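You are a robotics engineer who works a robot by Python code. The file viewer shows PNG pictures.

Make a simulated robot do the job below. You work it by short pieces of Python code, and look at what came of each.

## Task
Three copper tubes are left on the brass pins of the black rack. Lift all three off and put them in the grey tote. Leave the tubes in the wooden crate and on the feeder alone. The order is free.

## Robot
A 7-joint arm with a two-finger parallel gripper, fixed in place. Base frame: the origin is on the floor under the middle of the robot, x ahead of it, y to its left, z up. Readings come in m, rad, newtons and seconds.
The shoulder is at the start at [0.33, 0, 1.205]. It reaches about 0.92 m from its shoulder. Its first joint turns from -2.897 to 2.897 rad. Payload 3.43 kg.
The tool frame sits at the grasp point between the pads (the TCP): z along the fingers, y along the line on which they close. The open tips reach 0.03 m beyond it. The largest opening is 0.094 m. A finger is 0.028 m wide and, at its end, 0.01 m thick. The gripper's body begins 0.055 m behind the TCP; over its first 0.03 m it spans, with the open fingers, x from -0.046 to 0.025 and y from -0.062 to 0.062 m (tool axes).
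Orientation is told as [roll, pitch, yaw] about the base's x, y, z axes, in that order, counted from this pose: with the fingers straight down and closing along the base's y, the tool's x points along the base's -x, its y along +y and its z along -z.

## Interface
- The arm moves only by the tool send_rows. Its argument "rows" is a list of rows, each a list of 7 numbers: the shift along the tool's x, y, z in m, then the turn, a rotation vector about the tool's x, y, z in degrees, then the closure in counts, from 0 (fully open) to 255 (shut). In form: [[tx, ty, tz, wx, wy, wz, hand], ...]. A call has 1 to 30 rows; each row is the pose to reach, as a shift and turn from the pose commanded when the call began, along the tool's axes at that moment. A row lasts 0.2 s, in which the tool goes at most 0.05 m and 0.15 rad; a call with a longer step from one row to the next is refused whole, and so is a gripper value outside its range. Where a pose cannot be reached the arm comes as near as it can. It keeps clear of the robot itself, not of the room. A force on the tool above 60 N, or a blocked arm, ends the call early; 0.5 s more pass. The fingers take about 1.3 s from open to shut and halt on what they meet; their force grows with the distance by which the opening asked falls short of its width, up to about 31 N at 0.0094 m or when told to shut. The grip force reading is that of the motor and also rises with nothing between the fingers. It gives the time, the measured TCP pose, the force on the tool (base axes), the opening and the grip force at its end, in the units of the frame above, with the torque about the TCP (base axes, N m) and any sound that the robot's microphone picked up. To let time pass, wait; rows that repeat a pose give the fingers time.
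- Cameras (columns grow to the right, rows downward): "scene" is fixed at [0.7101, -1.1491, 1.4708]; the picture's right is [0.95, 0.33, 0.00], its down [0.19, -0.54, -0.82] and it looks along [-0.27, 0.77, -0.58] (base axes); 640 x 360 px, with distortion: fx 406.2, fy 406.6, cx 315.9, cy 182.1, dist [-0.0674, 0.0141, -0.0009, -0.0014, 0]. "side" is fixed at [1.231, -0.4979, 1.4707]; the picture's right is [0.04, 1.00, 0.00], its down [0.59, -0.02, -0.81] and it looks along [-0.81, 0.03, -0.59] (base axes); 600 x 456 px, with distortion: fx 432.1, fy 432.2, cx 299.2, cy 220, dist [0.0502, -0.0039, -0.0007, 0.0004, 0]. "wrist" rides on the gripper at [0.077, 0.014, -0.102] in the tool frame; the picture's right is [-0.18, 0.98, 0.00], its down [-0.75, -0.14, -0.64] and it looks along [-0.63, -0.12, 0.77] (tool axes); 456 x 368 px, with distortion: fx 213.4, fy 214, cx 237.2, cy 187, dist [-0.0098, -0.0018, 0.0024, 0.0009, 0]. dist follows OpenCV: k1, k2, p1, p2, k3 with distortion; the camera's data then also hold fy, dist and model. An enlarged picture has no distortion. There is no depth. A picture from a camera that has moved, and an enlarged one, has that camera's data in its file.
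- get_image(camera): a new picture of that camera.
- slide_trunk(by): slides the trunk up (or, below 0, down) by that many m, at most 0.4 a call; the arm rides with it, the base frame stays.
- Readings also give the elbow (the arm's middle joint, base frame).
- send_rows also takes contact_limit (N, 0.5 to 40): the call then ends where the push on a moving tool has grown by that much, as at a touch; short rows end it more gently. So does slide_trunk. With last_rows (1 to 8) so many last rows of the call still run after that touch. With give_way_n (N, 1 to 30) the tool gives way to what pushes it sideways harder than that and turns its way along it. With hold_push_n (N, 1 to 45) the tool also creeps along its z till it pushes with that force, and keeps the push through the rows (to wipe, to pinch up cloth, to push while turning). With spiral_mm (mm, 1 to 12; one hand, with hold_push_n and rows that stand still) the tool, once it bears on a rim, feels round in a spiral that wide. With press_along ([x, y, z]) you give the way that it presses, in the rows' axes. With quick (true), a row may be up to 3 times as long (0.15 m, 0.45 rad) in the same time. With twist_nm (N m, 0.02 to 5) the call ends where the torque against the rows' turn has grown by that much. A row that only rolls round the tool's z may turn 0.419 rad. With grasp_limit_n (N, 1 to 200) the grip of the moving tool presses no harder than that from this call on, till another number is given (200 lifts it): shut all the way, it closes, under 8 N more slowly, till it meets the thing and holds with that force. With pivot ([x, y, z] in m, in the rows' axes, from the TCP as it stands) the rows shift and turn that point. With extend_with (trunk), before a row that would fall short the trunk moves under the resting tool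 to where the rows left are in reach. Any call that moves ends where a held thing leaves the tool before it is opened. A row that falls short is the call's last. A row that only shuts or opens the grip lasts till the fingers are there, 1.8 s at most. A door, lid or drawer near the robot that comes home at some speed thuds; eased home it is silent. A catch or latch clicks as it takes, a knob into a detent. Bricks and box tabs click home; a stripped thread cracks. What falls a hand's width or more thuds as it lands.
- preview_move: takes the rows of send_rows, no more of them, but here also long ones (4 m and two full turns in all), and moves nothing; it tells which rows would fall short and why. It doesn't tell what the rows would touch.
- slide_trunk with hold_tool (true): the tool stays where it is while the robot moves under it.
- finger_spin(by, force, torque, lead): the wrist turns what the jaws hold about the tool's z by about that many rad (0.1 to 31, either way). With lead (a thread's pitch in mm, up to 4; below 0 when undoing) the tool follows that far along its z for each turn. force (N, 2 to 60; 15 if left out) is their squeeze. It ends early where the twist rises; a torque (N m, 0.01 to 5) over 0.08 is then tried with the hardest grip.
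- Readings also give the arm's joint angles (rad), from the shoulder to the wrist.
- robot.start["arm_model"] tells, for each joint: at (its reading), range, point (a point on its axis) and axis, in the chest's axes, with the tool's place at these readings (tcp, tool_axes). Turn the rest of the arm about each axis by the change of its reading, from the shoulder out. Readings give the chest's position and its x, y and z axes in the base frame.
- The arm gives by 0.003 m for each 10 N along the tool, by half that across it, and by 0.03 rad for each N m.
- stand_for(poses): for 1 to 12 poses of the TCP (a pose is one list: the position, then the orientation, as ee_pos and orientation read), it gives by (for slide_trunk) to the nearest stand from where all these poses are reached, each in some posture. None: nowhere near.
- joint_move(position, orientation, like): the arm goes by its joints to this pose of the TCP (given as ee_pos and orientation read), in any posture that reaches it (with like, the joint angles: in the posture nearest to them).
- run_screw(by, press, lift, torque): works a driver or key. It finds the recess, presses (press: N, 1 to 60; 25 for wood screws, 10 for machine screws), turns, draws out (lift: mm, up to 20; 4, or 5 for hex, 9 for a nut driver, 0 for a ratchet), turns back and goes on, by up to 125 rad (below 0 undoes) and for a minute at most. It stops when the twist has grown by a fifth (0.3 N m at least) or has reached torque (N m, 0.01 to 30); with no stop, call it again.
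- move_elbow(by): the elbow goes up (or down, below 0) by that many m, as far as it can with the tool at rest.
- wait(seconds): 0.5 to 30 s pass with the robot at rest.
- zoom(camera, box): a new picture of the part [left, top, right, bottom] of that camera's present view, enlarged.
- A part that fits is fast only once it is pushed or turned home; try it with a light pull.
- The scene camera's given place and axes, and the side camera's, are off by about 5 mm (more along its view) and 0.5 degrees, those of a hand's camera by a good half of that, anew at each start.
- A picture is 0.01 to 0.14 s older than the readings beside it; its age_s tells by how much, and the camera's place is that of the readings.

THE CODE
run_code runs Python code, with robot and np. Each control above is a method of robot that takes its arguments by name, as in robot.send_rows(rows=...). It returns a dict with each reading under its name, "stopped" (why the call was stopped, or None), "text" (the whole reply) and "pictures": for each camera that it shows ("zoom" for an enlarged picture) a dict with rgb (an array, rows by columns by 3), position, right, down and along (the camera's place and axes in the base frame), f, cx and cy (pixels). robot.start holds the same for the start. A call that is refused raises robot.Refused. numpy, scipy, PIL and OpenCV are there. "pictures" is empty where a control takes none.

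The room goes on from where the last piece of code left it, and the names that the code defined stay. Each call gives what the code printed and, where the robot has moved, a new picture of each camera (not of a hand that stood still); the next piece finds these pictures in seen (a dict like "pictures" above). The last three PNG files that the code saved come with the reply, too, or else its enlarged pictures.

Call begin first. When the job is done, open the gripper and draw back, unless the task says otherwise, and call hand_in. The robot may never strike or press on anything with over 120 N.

Request:
begin()

```text
The code runs in /workdir/runs/start0.
t: 0.0
ee_pos: [0.2417, -0.4889, 1.2268]
orientation: [-0.001, -0.001, -0.001]
ft_force: [-0.2, -0.2, -0.9]
wrist_torque: [0.01, 0.05, 0.01]
width: 0.094
finger_force: 0.1
joint angles: [0.909, 1.95, 1.262, 1.791, 1.126, 1.766, 0.337]
elbow: [0.5127, -0.2928, 1.3506]
trunk travel left (down, up): [-0.4, 0.21]
chest position: [0.3296, 0.0004, 1.2049]
chest axes: [[1.0, -0.0002, -0.0001], [0.0002, 1.0, 0.0001], [0.0001, -0.0001, 1.0]]
at 0 s; pictures: scene, wrist, side
```

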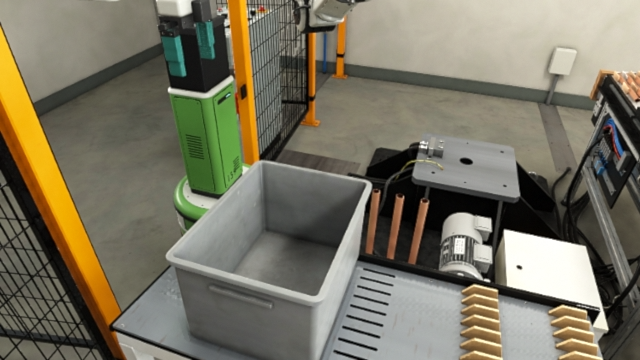

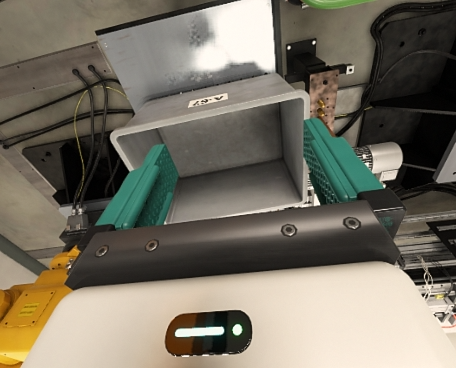

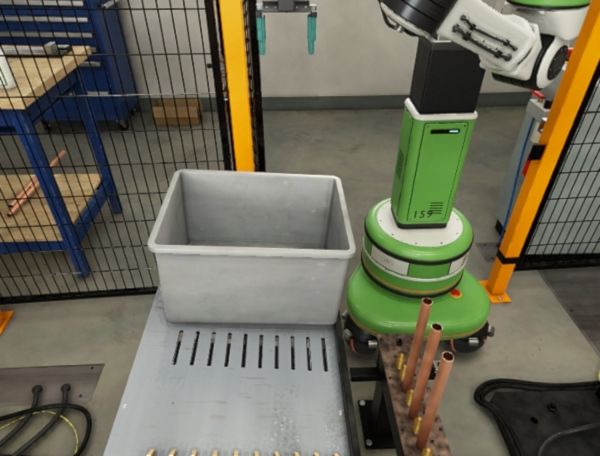

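```python
import numpy as np, json
from PIL import Image
s=robot.start
print(s.keys())
for k,v in s.items():
    if k not in('pictures',): print(k, v)
for c,p in s['pictures'].items():
    print(c,{k:v for k,v in p.items() if k!='rgb'})
r=robot.zoom(camera='side',box=[360,280,510,456])
Image.fromarray(r['pictures']['zoom']['rgb']).save('z1.png')
print({k:v for k,v in r['pictures']['zoom'].items() if k!='rgb'})
r2=robot.zoom(camera='scene',box=[330,160,490,290])
Image.fromarray(r2['pictures']['zoom']['rgb']).save('z2.png')
print({k:v for k,v in r2['pictures']['zoom'].items() if k!='rgb'})
```

```text
dict_keys(['stopped', 'text', 't', 'ee_pos', 'orientation', 'ft_force', 'wrist_torque', 'width', 'finger_force', 'joint angles', 'elbow', 'trunk travel left (down, up)', 'chest position', 'chest axes', 'pictures', 'arm_model'])
stopped None
text t: 0.0
ee_pos: [0.2417, -0.4889, 1.2268]
orientation: [-0.001, -0.001, -0.001]
ft_force: [-0.2, -0.2, -0.9]
wrist_torque: [0.01, 0.05, 0.01]
width: 0.094
finger_force: 0.1
joint angles: [0.909, 1.95, 1.262, 1.791, 1.126, 1.766, 0.337]
elbow: [0.5127, -0.2928, 1.3506]
trunk travel left (down, up): [-0.4, 0.21]
chest position: [0.3296, 0.0004, 1.2049]
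chest axes: [[1.0, -0.0002, -0.0001], [0.0002, 1.0, 0.0001], [0.0001, -0.0001, 1.0]]
t 0.0
ee_pos [0.2417, -0.4889, 1.2268]
orientation [-0.001, -0.001, -0.001]
ft_force [-0.2, -0.2, -0.9]
wrist_torque [0.01, 0.05, 0.01]
width 0.094
finger_force 0.1
joint angles [0.909, 1.95, 1.262, 1.791, 1.126, 1.766, 0.337]
elbow [0.5127, -0.2928, 1.3506]
trunk travel left (down, up) [-0.4, 0.21]
chest position [0.3296, 0.0004, 1.2049]
chest axes [[1.0, -0.0002, -0.0001], [0.0002, 1.0, 0.0001], [0.0001, -0.0001, 1.0]]
arm_model {'at': [0.90967, 1.95023, 1.2624, 1.79088, 1.12504, 1.76592, 0.3372], 'range': [[-2.86234, 2.86234], [-1.15192, 2.16421], [-2.56563, 2.56563], [0.03491, 2.56563], [-2.86234, 2.86234], [-2.00713, 2.00713], [-3.00197, 3.00197]], 'point': [[-0.0001, 0.0001, 0.1003], [-0.0001, 0.0001, 0.0003], [0.0633, -0.0815, 0.0415], [0.1807, -0.2905, 0.1483], [0.0973, -0.3555, 0.1846], [-0.0884, -0.4891, 0.228], [-0.0884, -0.4891, 0.158]], 'axis': [[0.0001, -0.0001, -1.0], [-0.7893, -0.614, 0.0], [0.5703, -0.7331, 0.3705], [-0.0228, -0.465, -0.885], [-0.9258, -0.3243, 0.1942], [0.3306, -0.9438, 0.0002], [-0.0003, -0.0003, -1.0]], 'slides': [False, False, False, False, False, False, False], 'tcp': [-0.0885, -0.4891, 0.023], 'tool_axes': [[-1.0, 0.0003, 0.0003], [0.0003, 1.0, -0.0003], [-0.0003, -0.0003, -1.0]]}
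scene {'position': array([ 0.7101, -1.1491,  1.4708]), 'right': array([0.9453, 0.3262, 0.    ]), 'down': array([ 0.1879, -0.5445, -0.8175]), 'along': array([-0.2667,  0.7727, -0.576 ]), 'f': 406.2, 'cx': 315.9, 'cy': 182.1, 'fy': 406.6, 'dist': array([-0.0674,  0.0141, -0.0009, -0.0014,  0.    ]), 'model': 'radial', 'age_s': 0.028}
wrist {'position': array([ 0.1658, -0.4752,  1.3299]), 'right': array([ 1.835e-01,  9.830e-01, -3.000e-04]), 'down': array([ 0.7541, -0.1406,  0.6416]), 'along': array([ 0.6307, -0.1179, -0.767 ]), 'f': 213.4, 'cx': 237.2, 'cy': 187.0, 'fy': 214.0, 'dist': array([-0.0098, -0.0018,  0.0024,  0.0009,  0.    ]), 'model': 'radial', 'age_s': 0.035}
side {'position': array([ 1.231 , -0.4979,  1.4707]), 'right': array([0.0421, 0.9991, 0.    ]), 'down': array([ 0.5897, -0.0248, -0.8072]), 'along': array([-0.8065,  0.0339, -0.5902]), 'f': 432.1, 'cx': 299.2, 'cy': 220.0, 'fy': 432.2, 'dist': array([ 0.0502, -0.0039, -0.0007,  0.0004,  0.    ]), 'model': 'radial', 'age_s': 0.034}
{'position': array([ 1.231 , -0.4979,  1.4707]), 'right': array([0.0421, 0.9991, 0.    ]), 'down': array([ 0.5897, -0.0248, -0.8072]), 'along': array([-0.8065,  0.0339, -0.5902]), 'f': 1129.4, 'cx': -50.3, 'cy': -155.0, 'age_s': 0.034}
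{'position': array([ 0.7101, -1.1491,  1.4708]), 'right': array([0.9453, 0.3262, 0.    ]), 'down': array([ 0.1879, -0.5445, -0.8175]), 'along': array([-0.2667,  0.7727, -0.576 ]), 'f': 1100.6, 'cx': 60.3, 'cy': 60.4, 'age_s': 0.028}
at 0 s; pictures: z1.png, z2.png
```

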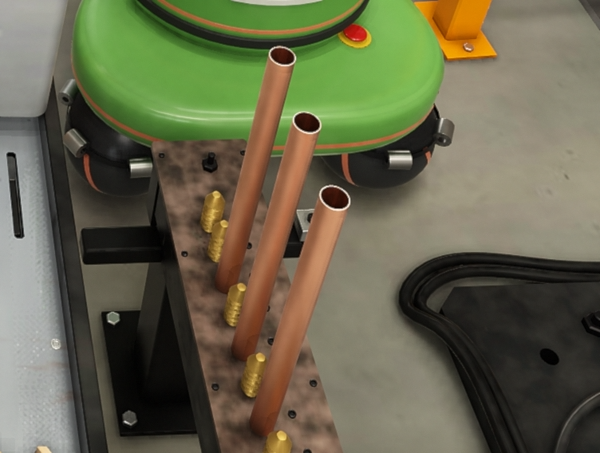

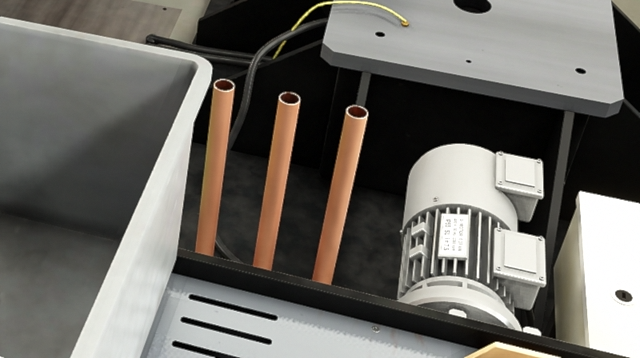

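```python
import cv2
from scipy.spatial.transform import Rotation as Rot
np.set_printoptions(precision=4,suppress=True)
def ray(p,uv):
    u,v=uv
    fy=p.get('fy',p['f'])
    if 'dist' in p and p['dist'] is not None:
        K=np.array([[p['f'],0,p['cx']],[0,fy,p['cy']],[0,0,1.]])
        x,y=cv2.undistortPoints(np.array([[[u,v]]],float),K,np.array(p['dist'],float))[0,0]
    else:
        x=(u-p['cx'])/p['f']; y=(v-p['cy'])/fy
    d=np.array(p['right'])*x+np.array(p['down'])*y+np.array(p['along'])
    return np.array(p['position'],float),d/np.linalg.norm(d)
def proj(p,X):
    d=np.array(X,float)-p['position']
    c=np.array([d@p['right'],d@p['down'],d@p['along']])
    fy=p.get('fy',p['f'])
    if 'dist' in p and p['dist'] is not None:
        K=np.array([[p['f'],0,p['cx']],[0,fy,p['cy']],[0,0,1.]])
        return cv2.projectPoints(c[None],np.zeros(3),np.zeros(3),K,np.array(p['dist'],float))[0][0,0]
    return np.array([p['f']*c[0]/c[2]+p['cx'],fy*c[1]/c[2]+p['cy']])
def tri(obs):
    A=np.zeros((3,3));b=np.zeros(3);rs=[]
    for p,uv in obs:
        o,d=ray(p,uv);M=np.eye(3)-np.outer(d,d);A+=M;b+=M@o;rs.append((o,M))
    X=np.linalg.solve(A,b)
    return X,[float(np.linalg.norm(M@(X-o))) for o,M in rs]
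def onz(p,uv,z):
    o,d=ray(p,uv);return o+d*(z-o[2])/d[2]
zs=r['pictures']['zoom'];zc=r2['pictures']['zoom']
tops=[]
for a,b in zip([(282,56),(307,123),(335,198)],[(223,86),(289,99),(356,112)]):
    X,e=tri([(zs,a),(zc,b)]);print(X,e);tops.append(X)
P=s['pictures']
# tote corners
for a,b in [((178,170),(165,257)),((339,177),(259,161)),((353,252),(372,183)),((149,246),(320,302))]:
    print('tote',tri([(P['side'],a),(P['scene'],b)]))
# tube axis by planes
def plane(p,a,b):
    o,d1=ray(p,a);_,d2=ray(p,b);n=np.cross(d1,d2);return n/np.linalg.norm(n)
for (a,a2),(b,b2) in zip([((282,56),(228,283)),((307,123),(245,350)),((335,198),(264,425))],[((223,86),(204.5,252)),((289,99),(262,268)),((356,112),(322,282))]):
    ax=np.cross(plane(zs,a,a2),plane(zc,b,b2));ax/=np.linalg.norm(ax);ax*=np.sign(ax[2]);print(ax)
Image.fromarray(P['side']['rgb']).resize((1200,912),Image.LANCZOS).save('a.png')
Image.fromarray(P['scene']['rgb']).resize((1280,720),Image.LANCZOS).save('b.png')
```

```text
[ 0.5656 -0.1827  0.7551] [0.0041200403177519196, 0.0041200403177518545]
[ 0.6376 -0.1824  0.7546] [0.004514062309551716, 0.004514062309551873]
[ 0.7086 -0.182   0.7541] [0.005049782737583219, 0.005049782737583348]
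tote (array([ 0.2885, -0.7543,  0.9441]), [0.002204767315721259, 0.002204767315721365])
tote (array([ 0.2809, -0.3561,  0.9093]), [0.001133723589088326, 0.0011337235890884541])
tote (array([ 0.5802, -0.3633,  0.9137]), [0.001048096236038546, 0.0010480962360387511])
tote (array([ 0.5818, -0.7554,  0.9446]), [0.0013322433444156506, 0.0013322433444156092])
[ 0.0061 -0.0108  0.9999]
[ 0.0082 -0.0103  0.9999]
[ 0.0032 -0.0086  1.    ]
at 0 s; pictures: a.png, b.png
```

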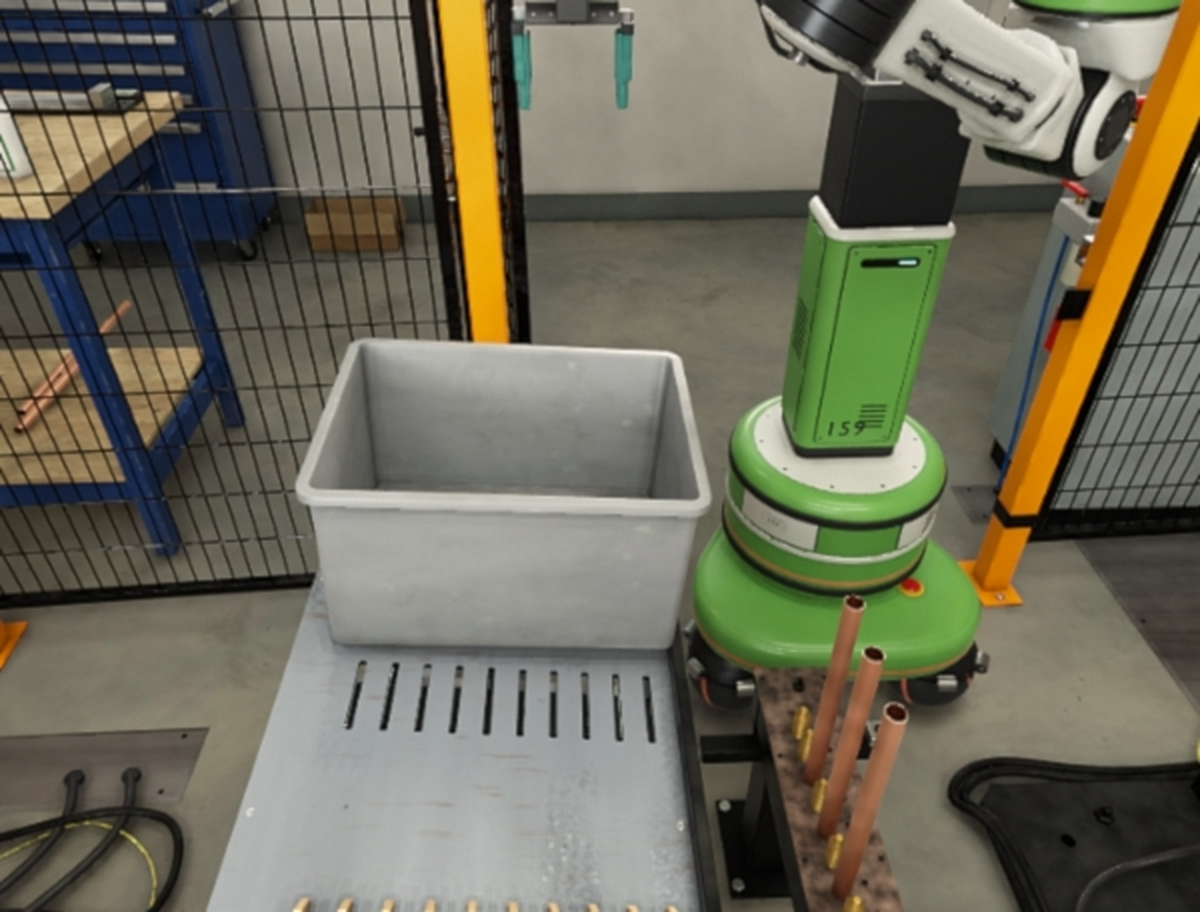

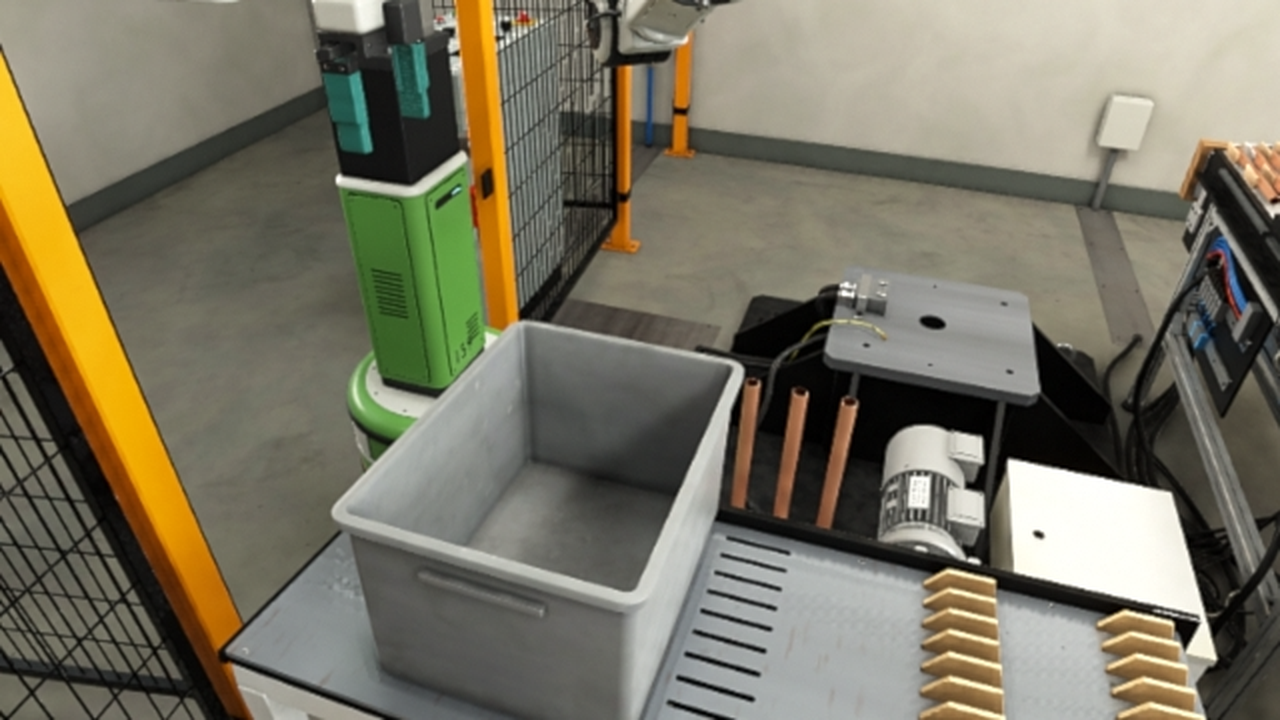

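```python
R0=np.diag([-1.,1,-1])
def ori2R(o): return Rot.from_euler('xyz',o).as_matrix()@R0
def R2ori(R): return Rot.from_matrix(R@R0.T).as_euler('xyz')
def Rzy(z,y):
    z=np.array(z,float);z/=np.linalg.norm(z);y=np.array(y,float);y-=z*(y@z);y/=np.linalg.norm(y)
    return np.column_stack([np.cross(y,z),y,z])
am=s['arm_model']
AT=np.array(am['at']);PT=np.array(am['point']);AX=np.array(am['axis']);AX/=np.linalg.norm(AX,axis=1)[:,None];RG=np.array(am['range'])
TCP0=np.array(am['tcp']);TA=np.array(am['tool_axes']).T
def fk(q,chest=(0.3296,0.0004,1.2049)):
    R=np.eye(3);t=np.zeros(3);pts=[]
    for i in range(7):
        pts.append(R@PT[i]+t)
        Ri=Rot.from_rotvec(AX[i]*(q[i]-AT[i])).as_matrix()
        t=R@(PT[i]-Ri@PT[i])+t;R=R@Ri
    return R@TCP0+t+chest,R@TA,np.array(pts)+chest
print(fk(AT))
from scipy.optimize import least_squares
def ik(p,R,q0,chest=(0.3296,0.0004,1.2049),w=0.003):
    def f(q):
        a,b,_=fk(q,chest)
        return np.r_[a-p,0.3*Rot.from_matrix(b@R.T).as_rotvec(),w*(q-q0)]
    x=least_squares(f,np.clip(q0,RG[:,0]+1e-3,RG[:,1]-1e-3),bounds=(RG[:,0],RG[:,1]))
    return x.x,np.linalg.norm(f(x.x)[:6])
# base of tubes
for T,uv in zip(tops,[(228,285),(245,352),(264,427)]):
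    o,d=ray(zs,uv);k=(T[0]-o[0])/d[0];print('base',o+k*d)
# post
for a,b in [((240,100),(70,235))]:
    o1,d1=ray(P['side'],a);o2,d2=ray(P['scene'],b)
    k=np.linalg.solve(np.array([d1[:2],-d2[:2]]).T,(o2-o1)[:2]);print('post',o1+k[0]*d1)
for name,z,y in [('+x camdown',(1,0,0),(0,1,0)),('+x camup',(1,0,0),(0,-1,0)),('-y camup',(0,-1,0),(-1,0,0)),('-y camdown',(0,-1,0),(1,0,0))]:
    R=Rzy(z,y);print(name,R[:,0])
    poses=[[T[0],T[1],zz,*R2ori(R)] for T in tops for zz in (0.68,0.85)]
    try: print(robot.stand_for(poses=[[float(v) for v in p] for p in poses])['text'])
    except Exception as e: print(e)
```

```text
(array([ 0.2411, -0.4887,  1.2279]), array([[-1.    ,  0.0003, -0.0003],
       [ 0.0003,  1.    , -0.0003],
       [ 0.0003, -0.0003, -1.    ]]), array([[ 0.3295,  0.0005,  1.3052],
       [ 0.3295,  0.0005,  1.2052],
       [ 0.3929, -0.0811,  1.2464],
       [ 0.5103, -0.2901,  1.3532],
       [ 0.4269, -0.3551,  1.3895],
       [ 0.2412, -0.4887,  1.4329],
       [ 0.2412, -0.4887,  1.3629]]))
base [ 0.5656 -0.1802  0.4078]
base [ 0.6376 -0.1804  0.4058]
base [ 0.7086 -0.1796  0.4   ]
post [-0.1472 -0.6329  0.9516]
+x camdown [ 0.  0. -1.]
solution.py:74: UserWarning: Gimbal lock detected. Setting third angle to zero since it is not possible to uniquely determine all angles.
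by: 0.0
+x camup [-0.  0.  1.]
by: 0.0
-y camup [0. 0. 1.]
by: -0.1
-y camdown [ 0.  0. -1.]
by: -0.1
at 0 s; pictures: scene, wrist, side
```

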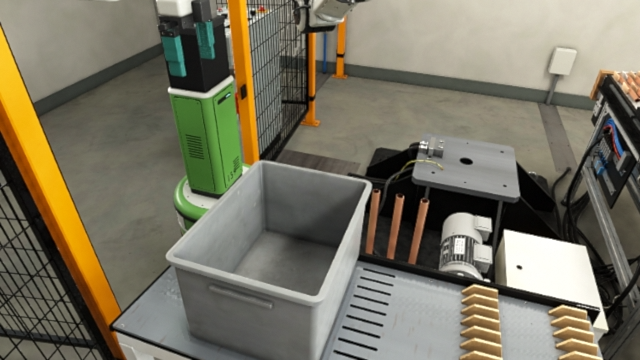

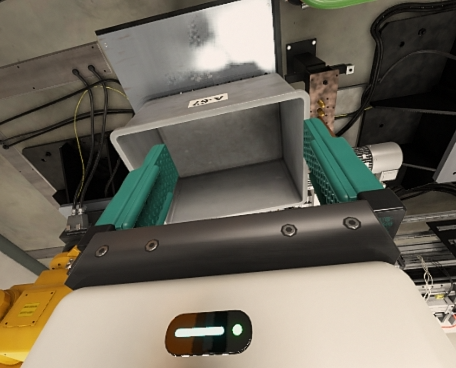

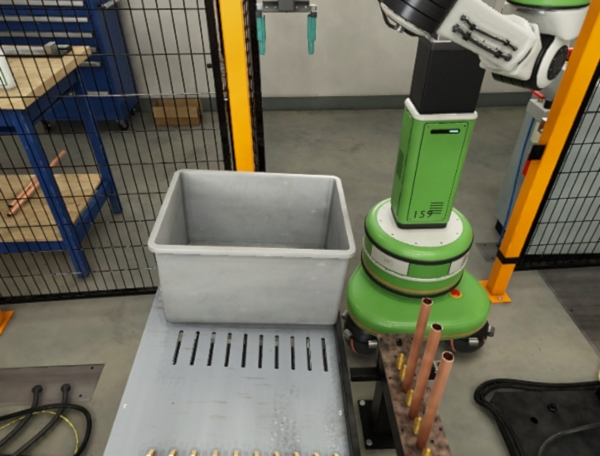

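```python
import warnings; warnings.filterwarnings('ignore')
last=s
CMD=[np.array(s['ee_pos']),ori2R(s['orientation'])]
HAND=[0]
def cur(): return np.array(last['ee_pos']),ori2R(last['orientation'])
def mkrows(p,R,hand,step=0.03,astep=0.1,base=None):
    p0,Rc=base if base is not None else CMD
    dp=Rc.T@(np.array(p,float)-p0);rv=Rot.from_matrix(Rc.T@R).as_rotvec()
    n=max(1,int(np.ceil(max(np.linalg.norm(dp)/step,np.linalg.norm(rv)/astep))))
    return [[*map(float,dp*k/n),*map(float,np.degrees(rv)*k/n),int(hand)] for k in range(1,n+1)]
def show(r):
    print({k:r.get(k) for k in ('stopped','t','ee_pos','orientation','ft_force','wrist_torque','width','finger_force','joint angles','elbow','chest position')})
def move(p=None,R=None,hand=None,step=0.03,astep=0.1,quiet=False,**kw):
    global last
    if p is None:p=CMD[0]
    if R is None:R=CMD[1]
    if hand is None:hand=HAND[0]
    p=np.array(p,float)
    while True:
        rows=mkrows(p,R,hand,step,astep)
        part=rows[:30]
        r=robot.send_rows(rows=part,**kw);last=r;HAND[0]=hand
        e=np.array(part[-1]);pn=CMD[0]+CMD[1]@e[:3];Rn=CMD[1]@Rot.from_rotvec(np.radians(e[3:6])).as_matrix()
        pm,Rm=cur()
        err=np.linalg.norm(pm-pn);aerr=np.linalg.norm(Rot.from_matrix(Rm@Rn.T).as_rotvec())
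        if r['stopped'] or err>0.006 or aerr>0.04:
            CMD[0],CMD[1]=pm,Rm
            print('OFF/STOP',err,aerr,r['text']);return r
        CMD[0],CMD[1]=pn,Rn
        if len(rows)<=30:break
    if not quiet: show(r)
    return r
def prev(p,R,hand=None):
    rows=mkrows(p,R,HAND[0] if hand is None else hand,0.05,0.14)
    if len(rows)>30: rows=rows[::2]+[rows[-1]]
    return robot.preview_move(rows=rows)['text']
def save(p,name,k=2):
    im=Image.fromarray(p['rgb']);im.resize((im.width*k,im.height*k),Image.LANCZOS).save(name)
Rv=Rot.from_euler('y',25,degrees=True).as_matrix()@R0
print(Rv)
print(prev([0.40,-0.55,1.15],Rv))
move([0.40,-0.55,1.15],Rv)
w1=robot.get_image(camera='wrist')['pictures']['wrist'];save(w1,'w1.png',3)
```

```text
[[-0.9063  0.     -0.4226]
 [ 0.      1.      0.    ]
 [ 0.4226  0.     -0.9063]]
every row is in reach
{'stopped': None, 't': 2.1, 'ee_pos': [0.4026, -0.5508, 1.1501], 'orientation': [0.002, 0.441, -0.002], 'ft_force': [0.4, -0.3, 0.5], 'wrist_torque': [-0.01, -0.02, 0.03], 'width': 0.094, 'finger_force': 0.0, 'joint angles': [0.625, 1.62, 1.203, 1.602, 1.164, 1.648, 0.819], 'elbow': [0.609, -0.2446, 1.2388], 'chest position': [0.3297, 0.0005, 1.2049]}
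at 2 s; pictures: scene, wrist, side, w1.png
```

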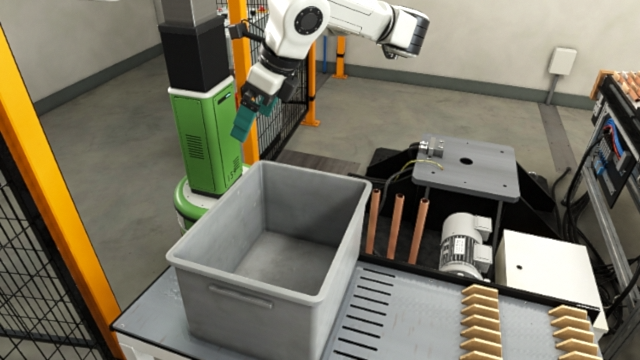

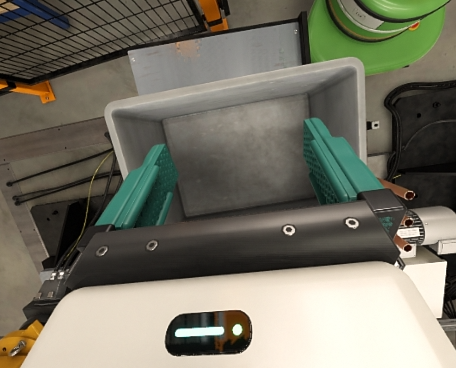

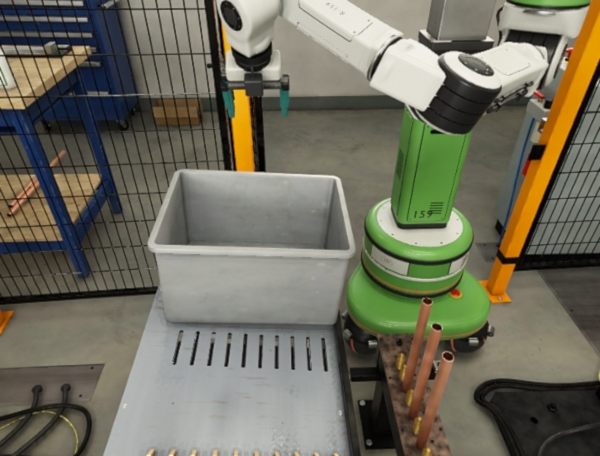

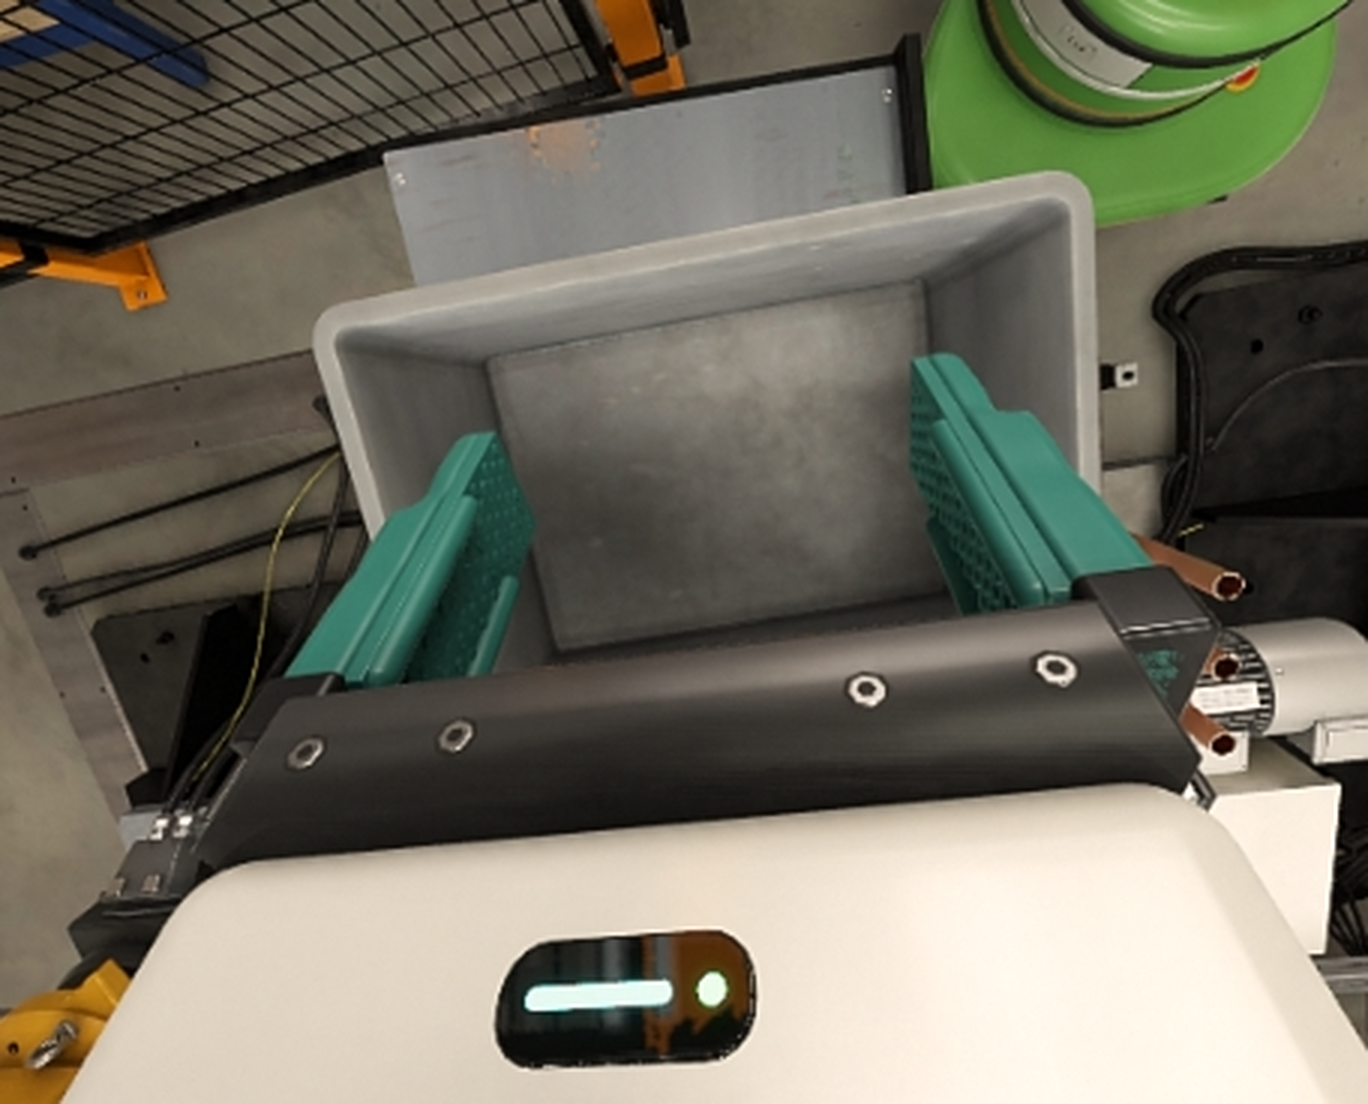

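```python
move([0.56,-0.55,1.12],Rv)
w2=robot.get_image(camera='wrist')['pictures']['wrist'];save(w2,'w2.png',3)
```

```text
{'stopped': None, 't': 3.7, 'ee_pos': [0.5599, -0.549, 1.12], 'orientation': [0.003, 0.442, 0.0], 'ft_force': [0.1, -0.4, 0.5], 'wrist_torque': [0.01, 0.05, 0.02], 'width': 0.094, 'finger_force': 0.0, 'joint angles': [0.522, 1.587, 1.218, 1.311, 1.211, 1.78, 1.201], 'elbow': [0.6334, -0.2168, 1.2243], 'chest position': [0.3297, 0.0004, 1.2049]}
at 4 s; pictures: scene, wrist, side, w2.png
```

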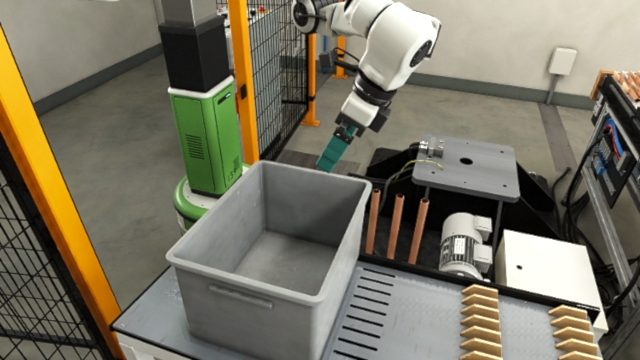

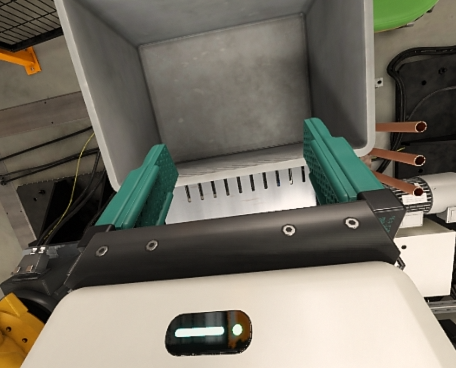

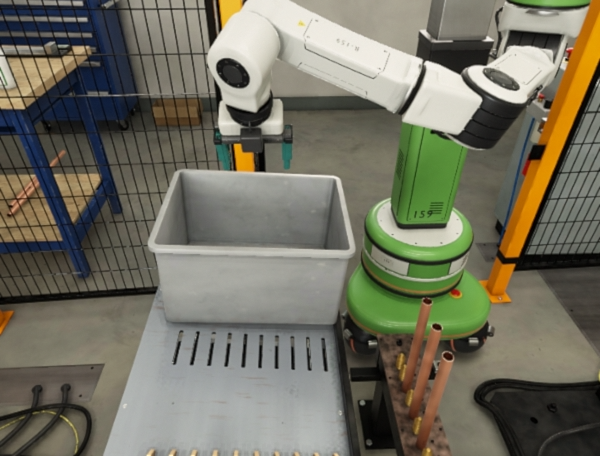

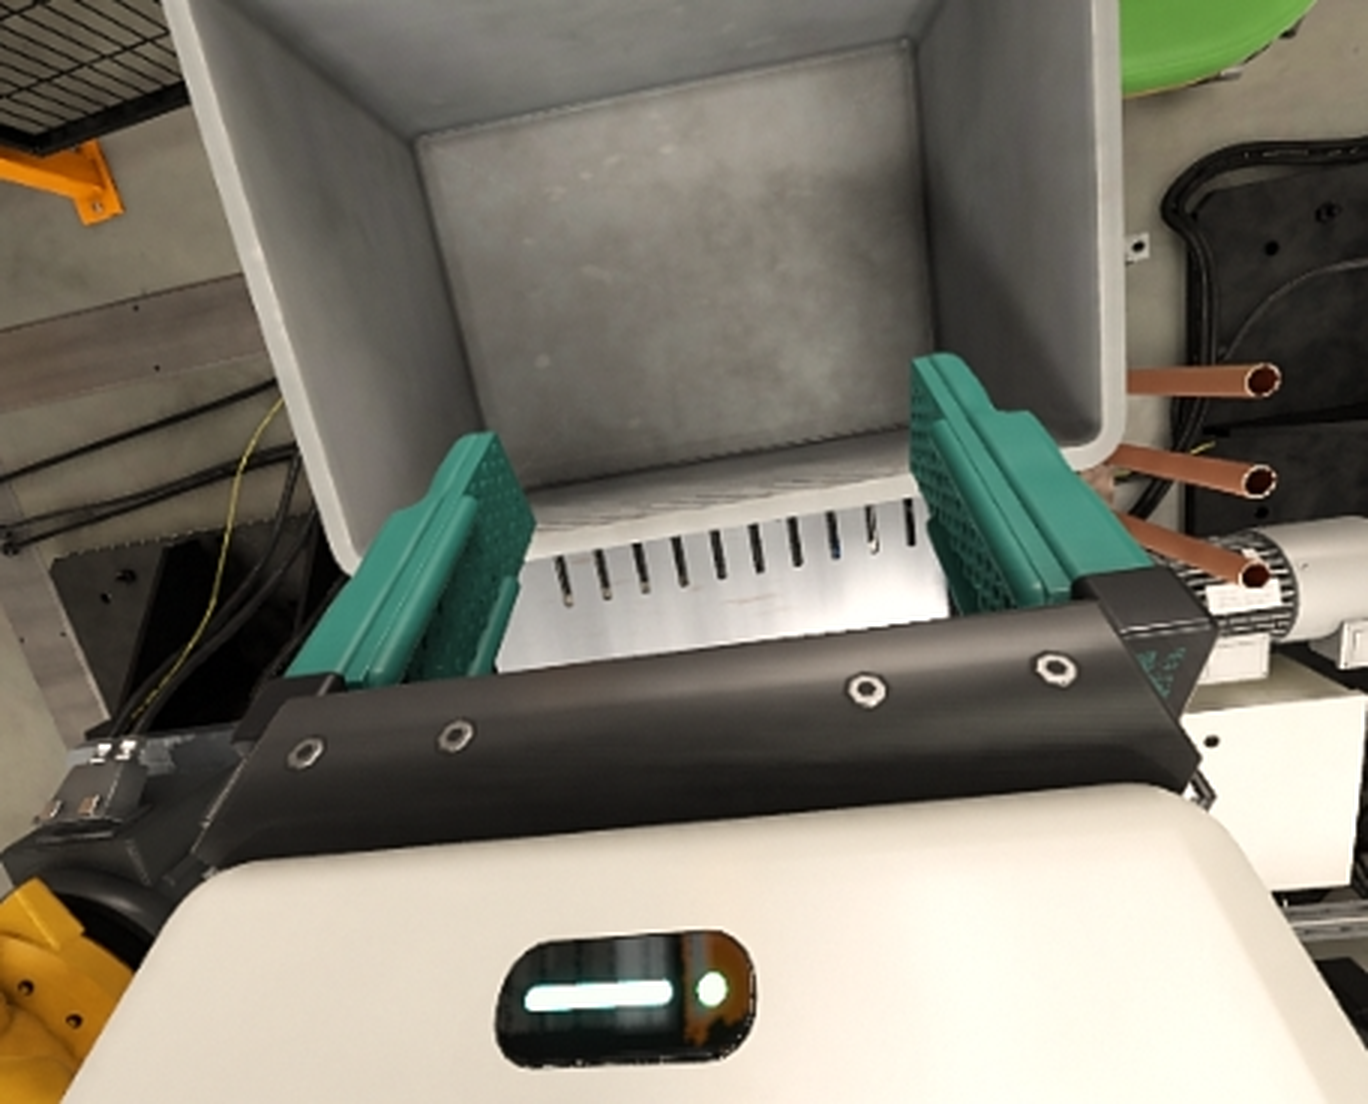

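```python
def u3(a,k=3): return ((a[0]+0.5)/k-0.5,(a[1]+0.5)/k-0.5)
A=tri([(w1,u3((486,361))),(w2,u3((415,138)))]);print('floor -x,-y',A)
B=tri([(w1,u3((924,279))),(w2,u3((912,37)))]);print('floor -x,+y',B)
print(tri([(w1,u3((924,279))),(w2,u3((912,37))),(P['scene'],(266,230.5))]))
print('floor +x,-y',onz(w1,u3((556,652)),A[0][2]))
for i,(a,b) in enumerate([((1229,586),(1262,380)),((1224,666),(1259,481)),((1223,742),(1254,575))]):
    print(tri([(w1,u3(a)),(w2,u3(b))]), tri([(w1,u3(a)),(w2,u3(b)),(zs,[(282,56),(307,123),(335,198)][i]),(zc,[(223,86),(289,99),(356,112)][i])]))
print('rim inner',onz(w1,u3((337,334)),0.944),onz(w1,u3((1065,198)),0.911),onz(w2,u3((1098,440)),0.911))
print('rim outer',tri([(w1,u3((1082,178))),(P['side'],(339,177)),(P['scene'],(259,161))]),tri([(w1,u3((318,313))),(P['side'],(178,170)),(P['scene'],(165,257))]))
```

```text
floor -x,-y (array([ 0.3162, -0.7575,  0.7428]), [0.0013446086493142254, 0.001344608649314322])
floor -x,+y (array([ 0.3145, -0.3986,  0.7152]), [0.001300296778283438, 0.0013002967782835013])
(array([ 0.3118, -0.3997,  0.7159]), [0.002754532948439804, 0.0036439206061658885, 0.005864607141442699])
floor +x,-y [ 0.5749 -0.76    0.7428]
(array([ 0.5825, -0.2043,  0.7744]), [0.0008820147521512846, 0.0008820147521512849]) (array([ 0.5791, -0.1977,  0.7692]), [0.0066922848371148095, 0.004428301698753056, 0.0071858608702076825, 0.013355362544332611])
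(array([ 0.6521, -0.2029,  0.771 ]), [0.0018744509544811872, 0.0018744509544810785]) (array([ 0.6491, -0.1975,  0.7683]), [0.0067855579057614895, 0.004425222062788803, 0.007542185012812532, 0.012897699323224718])
(array([ 0.7229, -0.201 ,  0.768 ]), [0.001032292312964446, 0.0010322923129646388]) (array([ 0.7187, -0.1976,  0.7684]), [0.005910456261341469, 0.0050212853133671945, 0.007859987247475053, 0.01318050854975562])
rim inner [ 0.3121 -0.7505  0.944 ] [ 0.3109 -0.3771  0.911 ] [ 0.5851 -0.3754  0.911 ]
rim outer (array([ 0.2957, -0.3655,  0.9164]), [0.009636229059218474, 0.006856201646685463, 0.009331609326242303]) (array([ 0.2964, -0.7553,  0.9481]), [0.004795929109480939, 0.002607971308602092, 0.006010563424035014])
at 4 s; pictures: none, as the robot has not moved
```

```python
def Rside(deg):  # deg: tool z below horizontal, pointing to -y, camera up
    a=np.radians(deg);return Rzy((0,-np.cos(a),-np.sin(a)),(-1,0,0))
print(Rside(90))
q=np.array(last['joint angles'])
for p,R,ch in [([0.62,-0.3,1.12],Rside(90),1.205),([0.64,0.0,1.05],Rside(90),1.205),([0.64,-0.02,0.9],Rside(45),1.205),([0.64,-0.05,0.8],Rside(0),1.1),([0.64,-0.18,0.6],Rside(0),1.05),([0.71,-0.18,0.6],Rside(0),1.05),([0.57,-0.18,0.6],Rside(0),1.05)]:
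    q,e=ik(np.array(p),R,q,(0.33,0,ch));print(p,q,round(e,4),fk(q,(0.33,0,ch))[2][3])
print(prev([0.64,-0.05,1.05],Rside(90)))
```

```text
[[ 0. -1.  0.]
 [-1.  0. -0.]
 [ 0.  0. -1.]]
[0.62, -0.3, 1.12] [-0.2005  1.7992  1.3275  2.2349  1.2414  1.6161 -0.4989] 0.0001 [0.6893 0.036  1.2981]
[0.64, 0.0, 1.05] [-1.1211  2.1642  1.6186  2.5656  1.2163  1.0654  0.2429] 0.017 [0.4977 0.2617 1.4113]
[0.64, -0.02, 0.9] [-1.3991  1.5453  2.0419  2.4574  1.419   0.641   0.7818] 0.0 [0.4261 0.3594 1.1788]
[0.64, -0.05, 0.8] [-1.7077  0.8859  1.906   2.1033  0.7976  1.0972  1.4559] 0.0001 [0.3269 0.2818 0.856 ]
[0.64, -0.18, 0.6] [-1.5401  0.5871  2.0987  1.7755  1.0003  0.9897  1.6953] 0.0 [0.3682 0.1888 0.731 ]
[0.71, -0.18, 0.6] [-1.2392  0.555   1.7797  1.5745  0.9665  1.0621  1.6924] 0.0 [0.4261 0.1667 0.7309]
[0.57, -0.18, 0.6] [-1.6122  0.7394  2.3417  1.9113  0.8685  0.8208  1.8415] 0.0 [0.3473 0.2317 0.7586]
would fall short: row 11, 12 (row 11: the arm would meet the robot's body; short by 0.042 m and 0.122 rad; another posture of the arm reaches the last pose; with extend_with the robot looks for a place from which the rows are in reach)
at 4 s; pictures: scene, wrist, side
```

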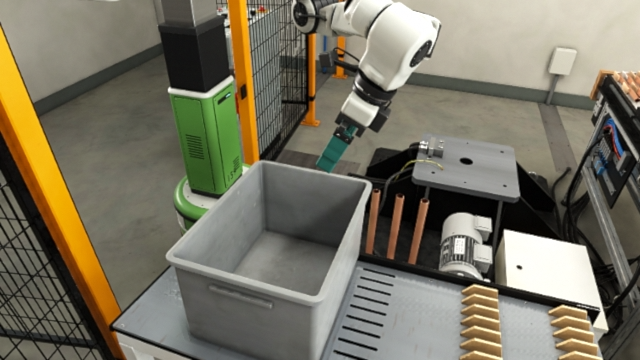

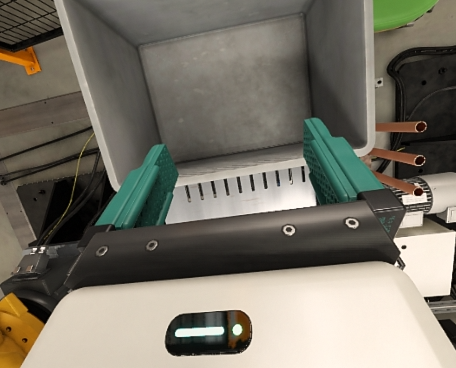

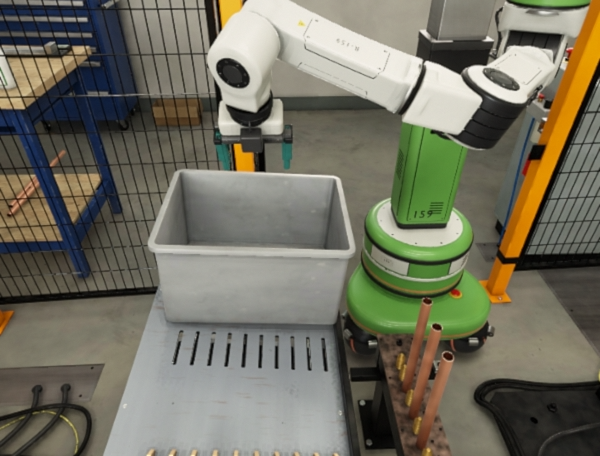

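```python
print(prev([0.72,-0.2,1.02],Rside(90)))
move([0.72,-0.2,1.02],Rside(90))
w3=robot.get_image(camera='wrist')['pictures']['wrist'];save(w3,'w3.png',3)
```

```text
every row is in reach
{'stopped': None, 't': 7.6, 'ee_pos': [0.7202, -0.2, 1.0175], 'orientation': [0.005, 0.003, 1.574], 'ft_force': [0.2, -0.1, 0.2], 'wrist_torque': [0.0, 0.02, 0.01], 'width': 0.094, 'finger_force': 0.2, 'joint angles': [-0.492, 1.604, 1.555, 2.229, 1.531, 1.56, -0.169], 'elbow': [0.676, 0.1423, 1.2258], 'chest position': [0.3306, 0.0008, 1.2119]}
at 8 s; pictures: scene, wrist, side, w3.png
```

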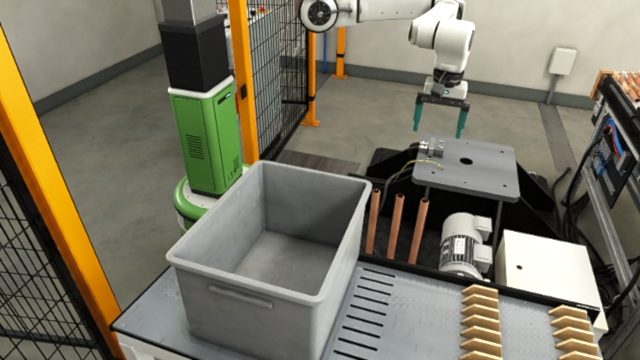

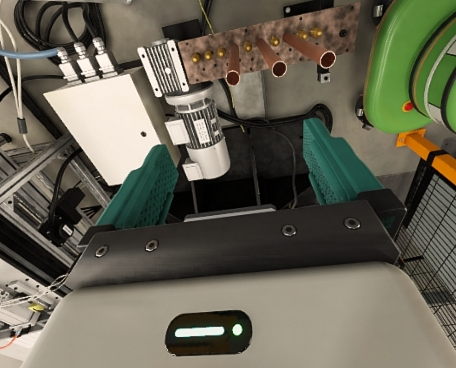

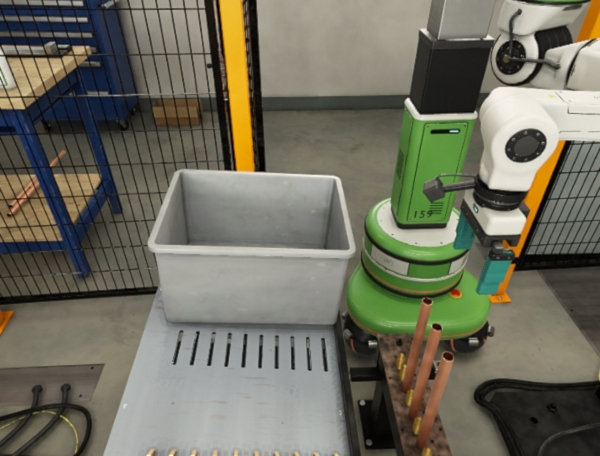

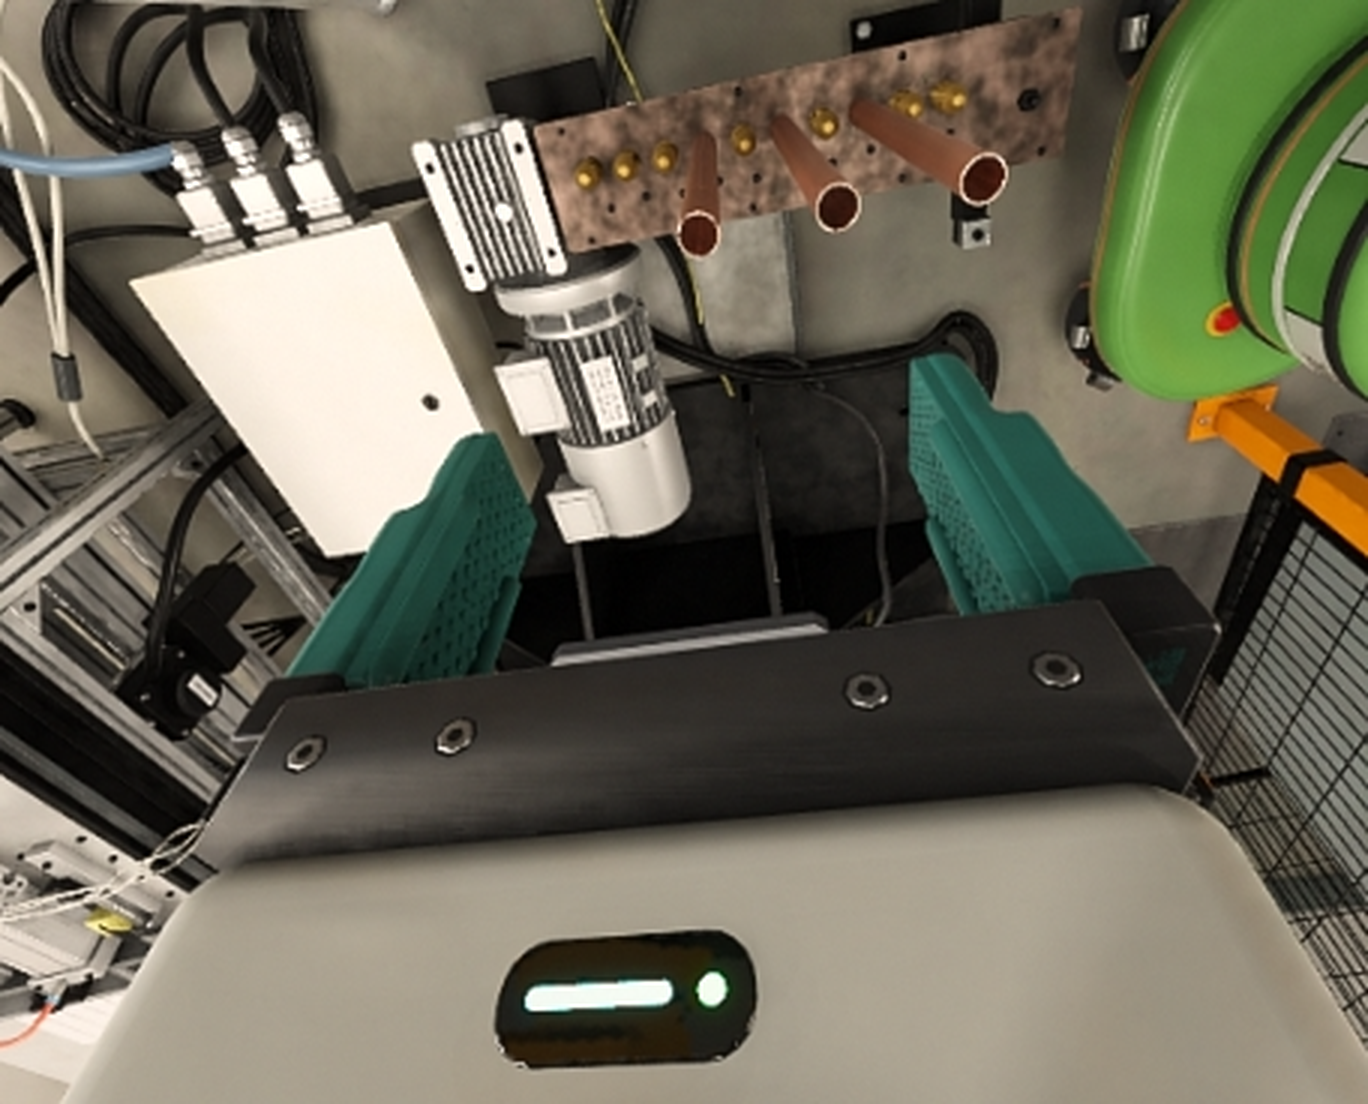

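```python
print('keyhole',tri([(w3,u3((430,402))),(P['scene'],(519,267))]))
print('motor label',tri([(w3,u3((603,388))),(zc,(456,236))]))
print('motor box2',tri([(w3,u3((578,515))),(zc,(522,172))]))
print('pedestal corner',tri([(w3,u3((826,630))),(zc,(325,52))]))
for i,a in enumerate([(983,176),(837,206),(698,233)]):
    print(tri([(w3,u3(a)),(w2,u3([(1262,380),(1259,481),(1254,575)][i]))]),tri([(w3,u3(a)),(zs,[(282,56),(307,123),(335,198)][i])]))
print(prev([0.66,-0.06,0.92],Rside(50)))
move([0.66,-0.06,0.92],Rside(50))
w4=robot.get_image(camera='wrist')['pictures']['wrist'];save(w4,'w4.png',3)
```

```text
keyhole (array([ 1.0681, -0.0204,  0.4478]), [0.00815033560593669, 0.00815033560593692])
motor label (array([ 0.8643, -0.0089,  0.4715]), [0.008451071406917754, 0.008451071406917747])
motor box2 (array([0.9405, 0.1394, 0.4814]), [0.007020685913996802, 0.007020685913996689])
pedestal corner (array([0.6405, 0.5584, 0.3327]), [0.011791135501771955, 0.011791135501772293])
(array([ 0.5846, -0.201 ,  0.7687]), [0.0020444486979476354, 0.002044448697947679]) (array([ 0.5912, -0.2004,  0.7788]), [0.004453760038049436, 0.004453760038049362])
(array([ 0.6546, -0.2005,  0.7686]), [0.0019468024931781286, 0.0019468024931780282]) (array([ 0.6582, -0.1988,  0.7743]), [0.0043827679838514795, 0.004382767983851523])
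(array([ 0.7244, -0.2011,  0.7684]), [0.0017099445243399687, 0.001709944524339954]) (array([ 0.7269, -0.1985,  0.7726]), [0.0045417061337076235, 0.004541706133707695])
every row is in reach
{'stopped': None, 't': 9.5, 'ee_pos': [0.6566, -0.0593, 0.9212], 'orientation': [-0.001, 0.703, 1.57], 'ft_force': [0.9, 0.4, -0.2], 'wrist_torque': [0.01, -0.01, -0.01], 'width': 0.094, 'finger_force': 0.1, 'joint angles': [-1.393, 1.192, 1.84, 2.491, 1.686, 1.087, 0.51], 'elbow': [0.4247, 0.3313, 1.0653], 'chest position': [0.3306, 0.0008, 1.2119]}
at 10 s; pictures: scene, wrist, side, w4.png
```

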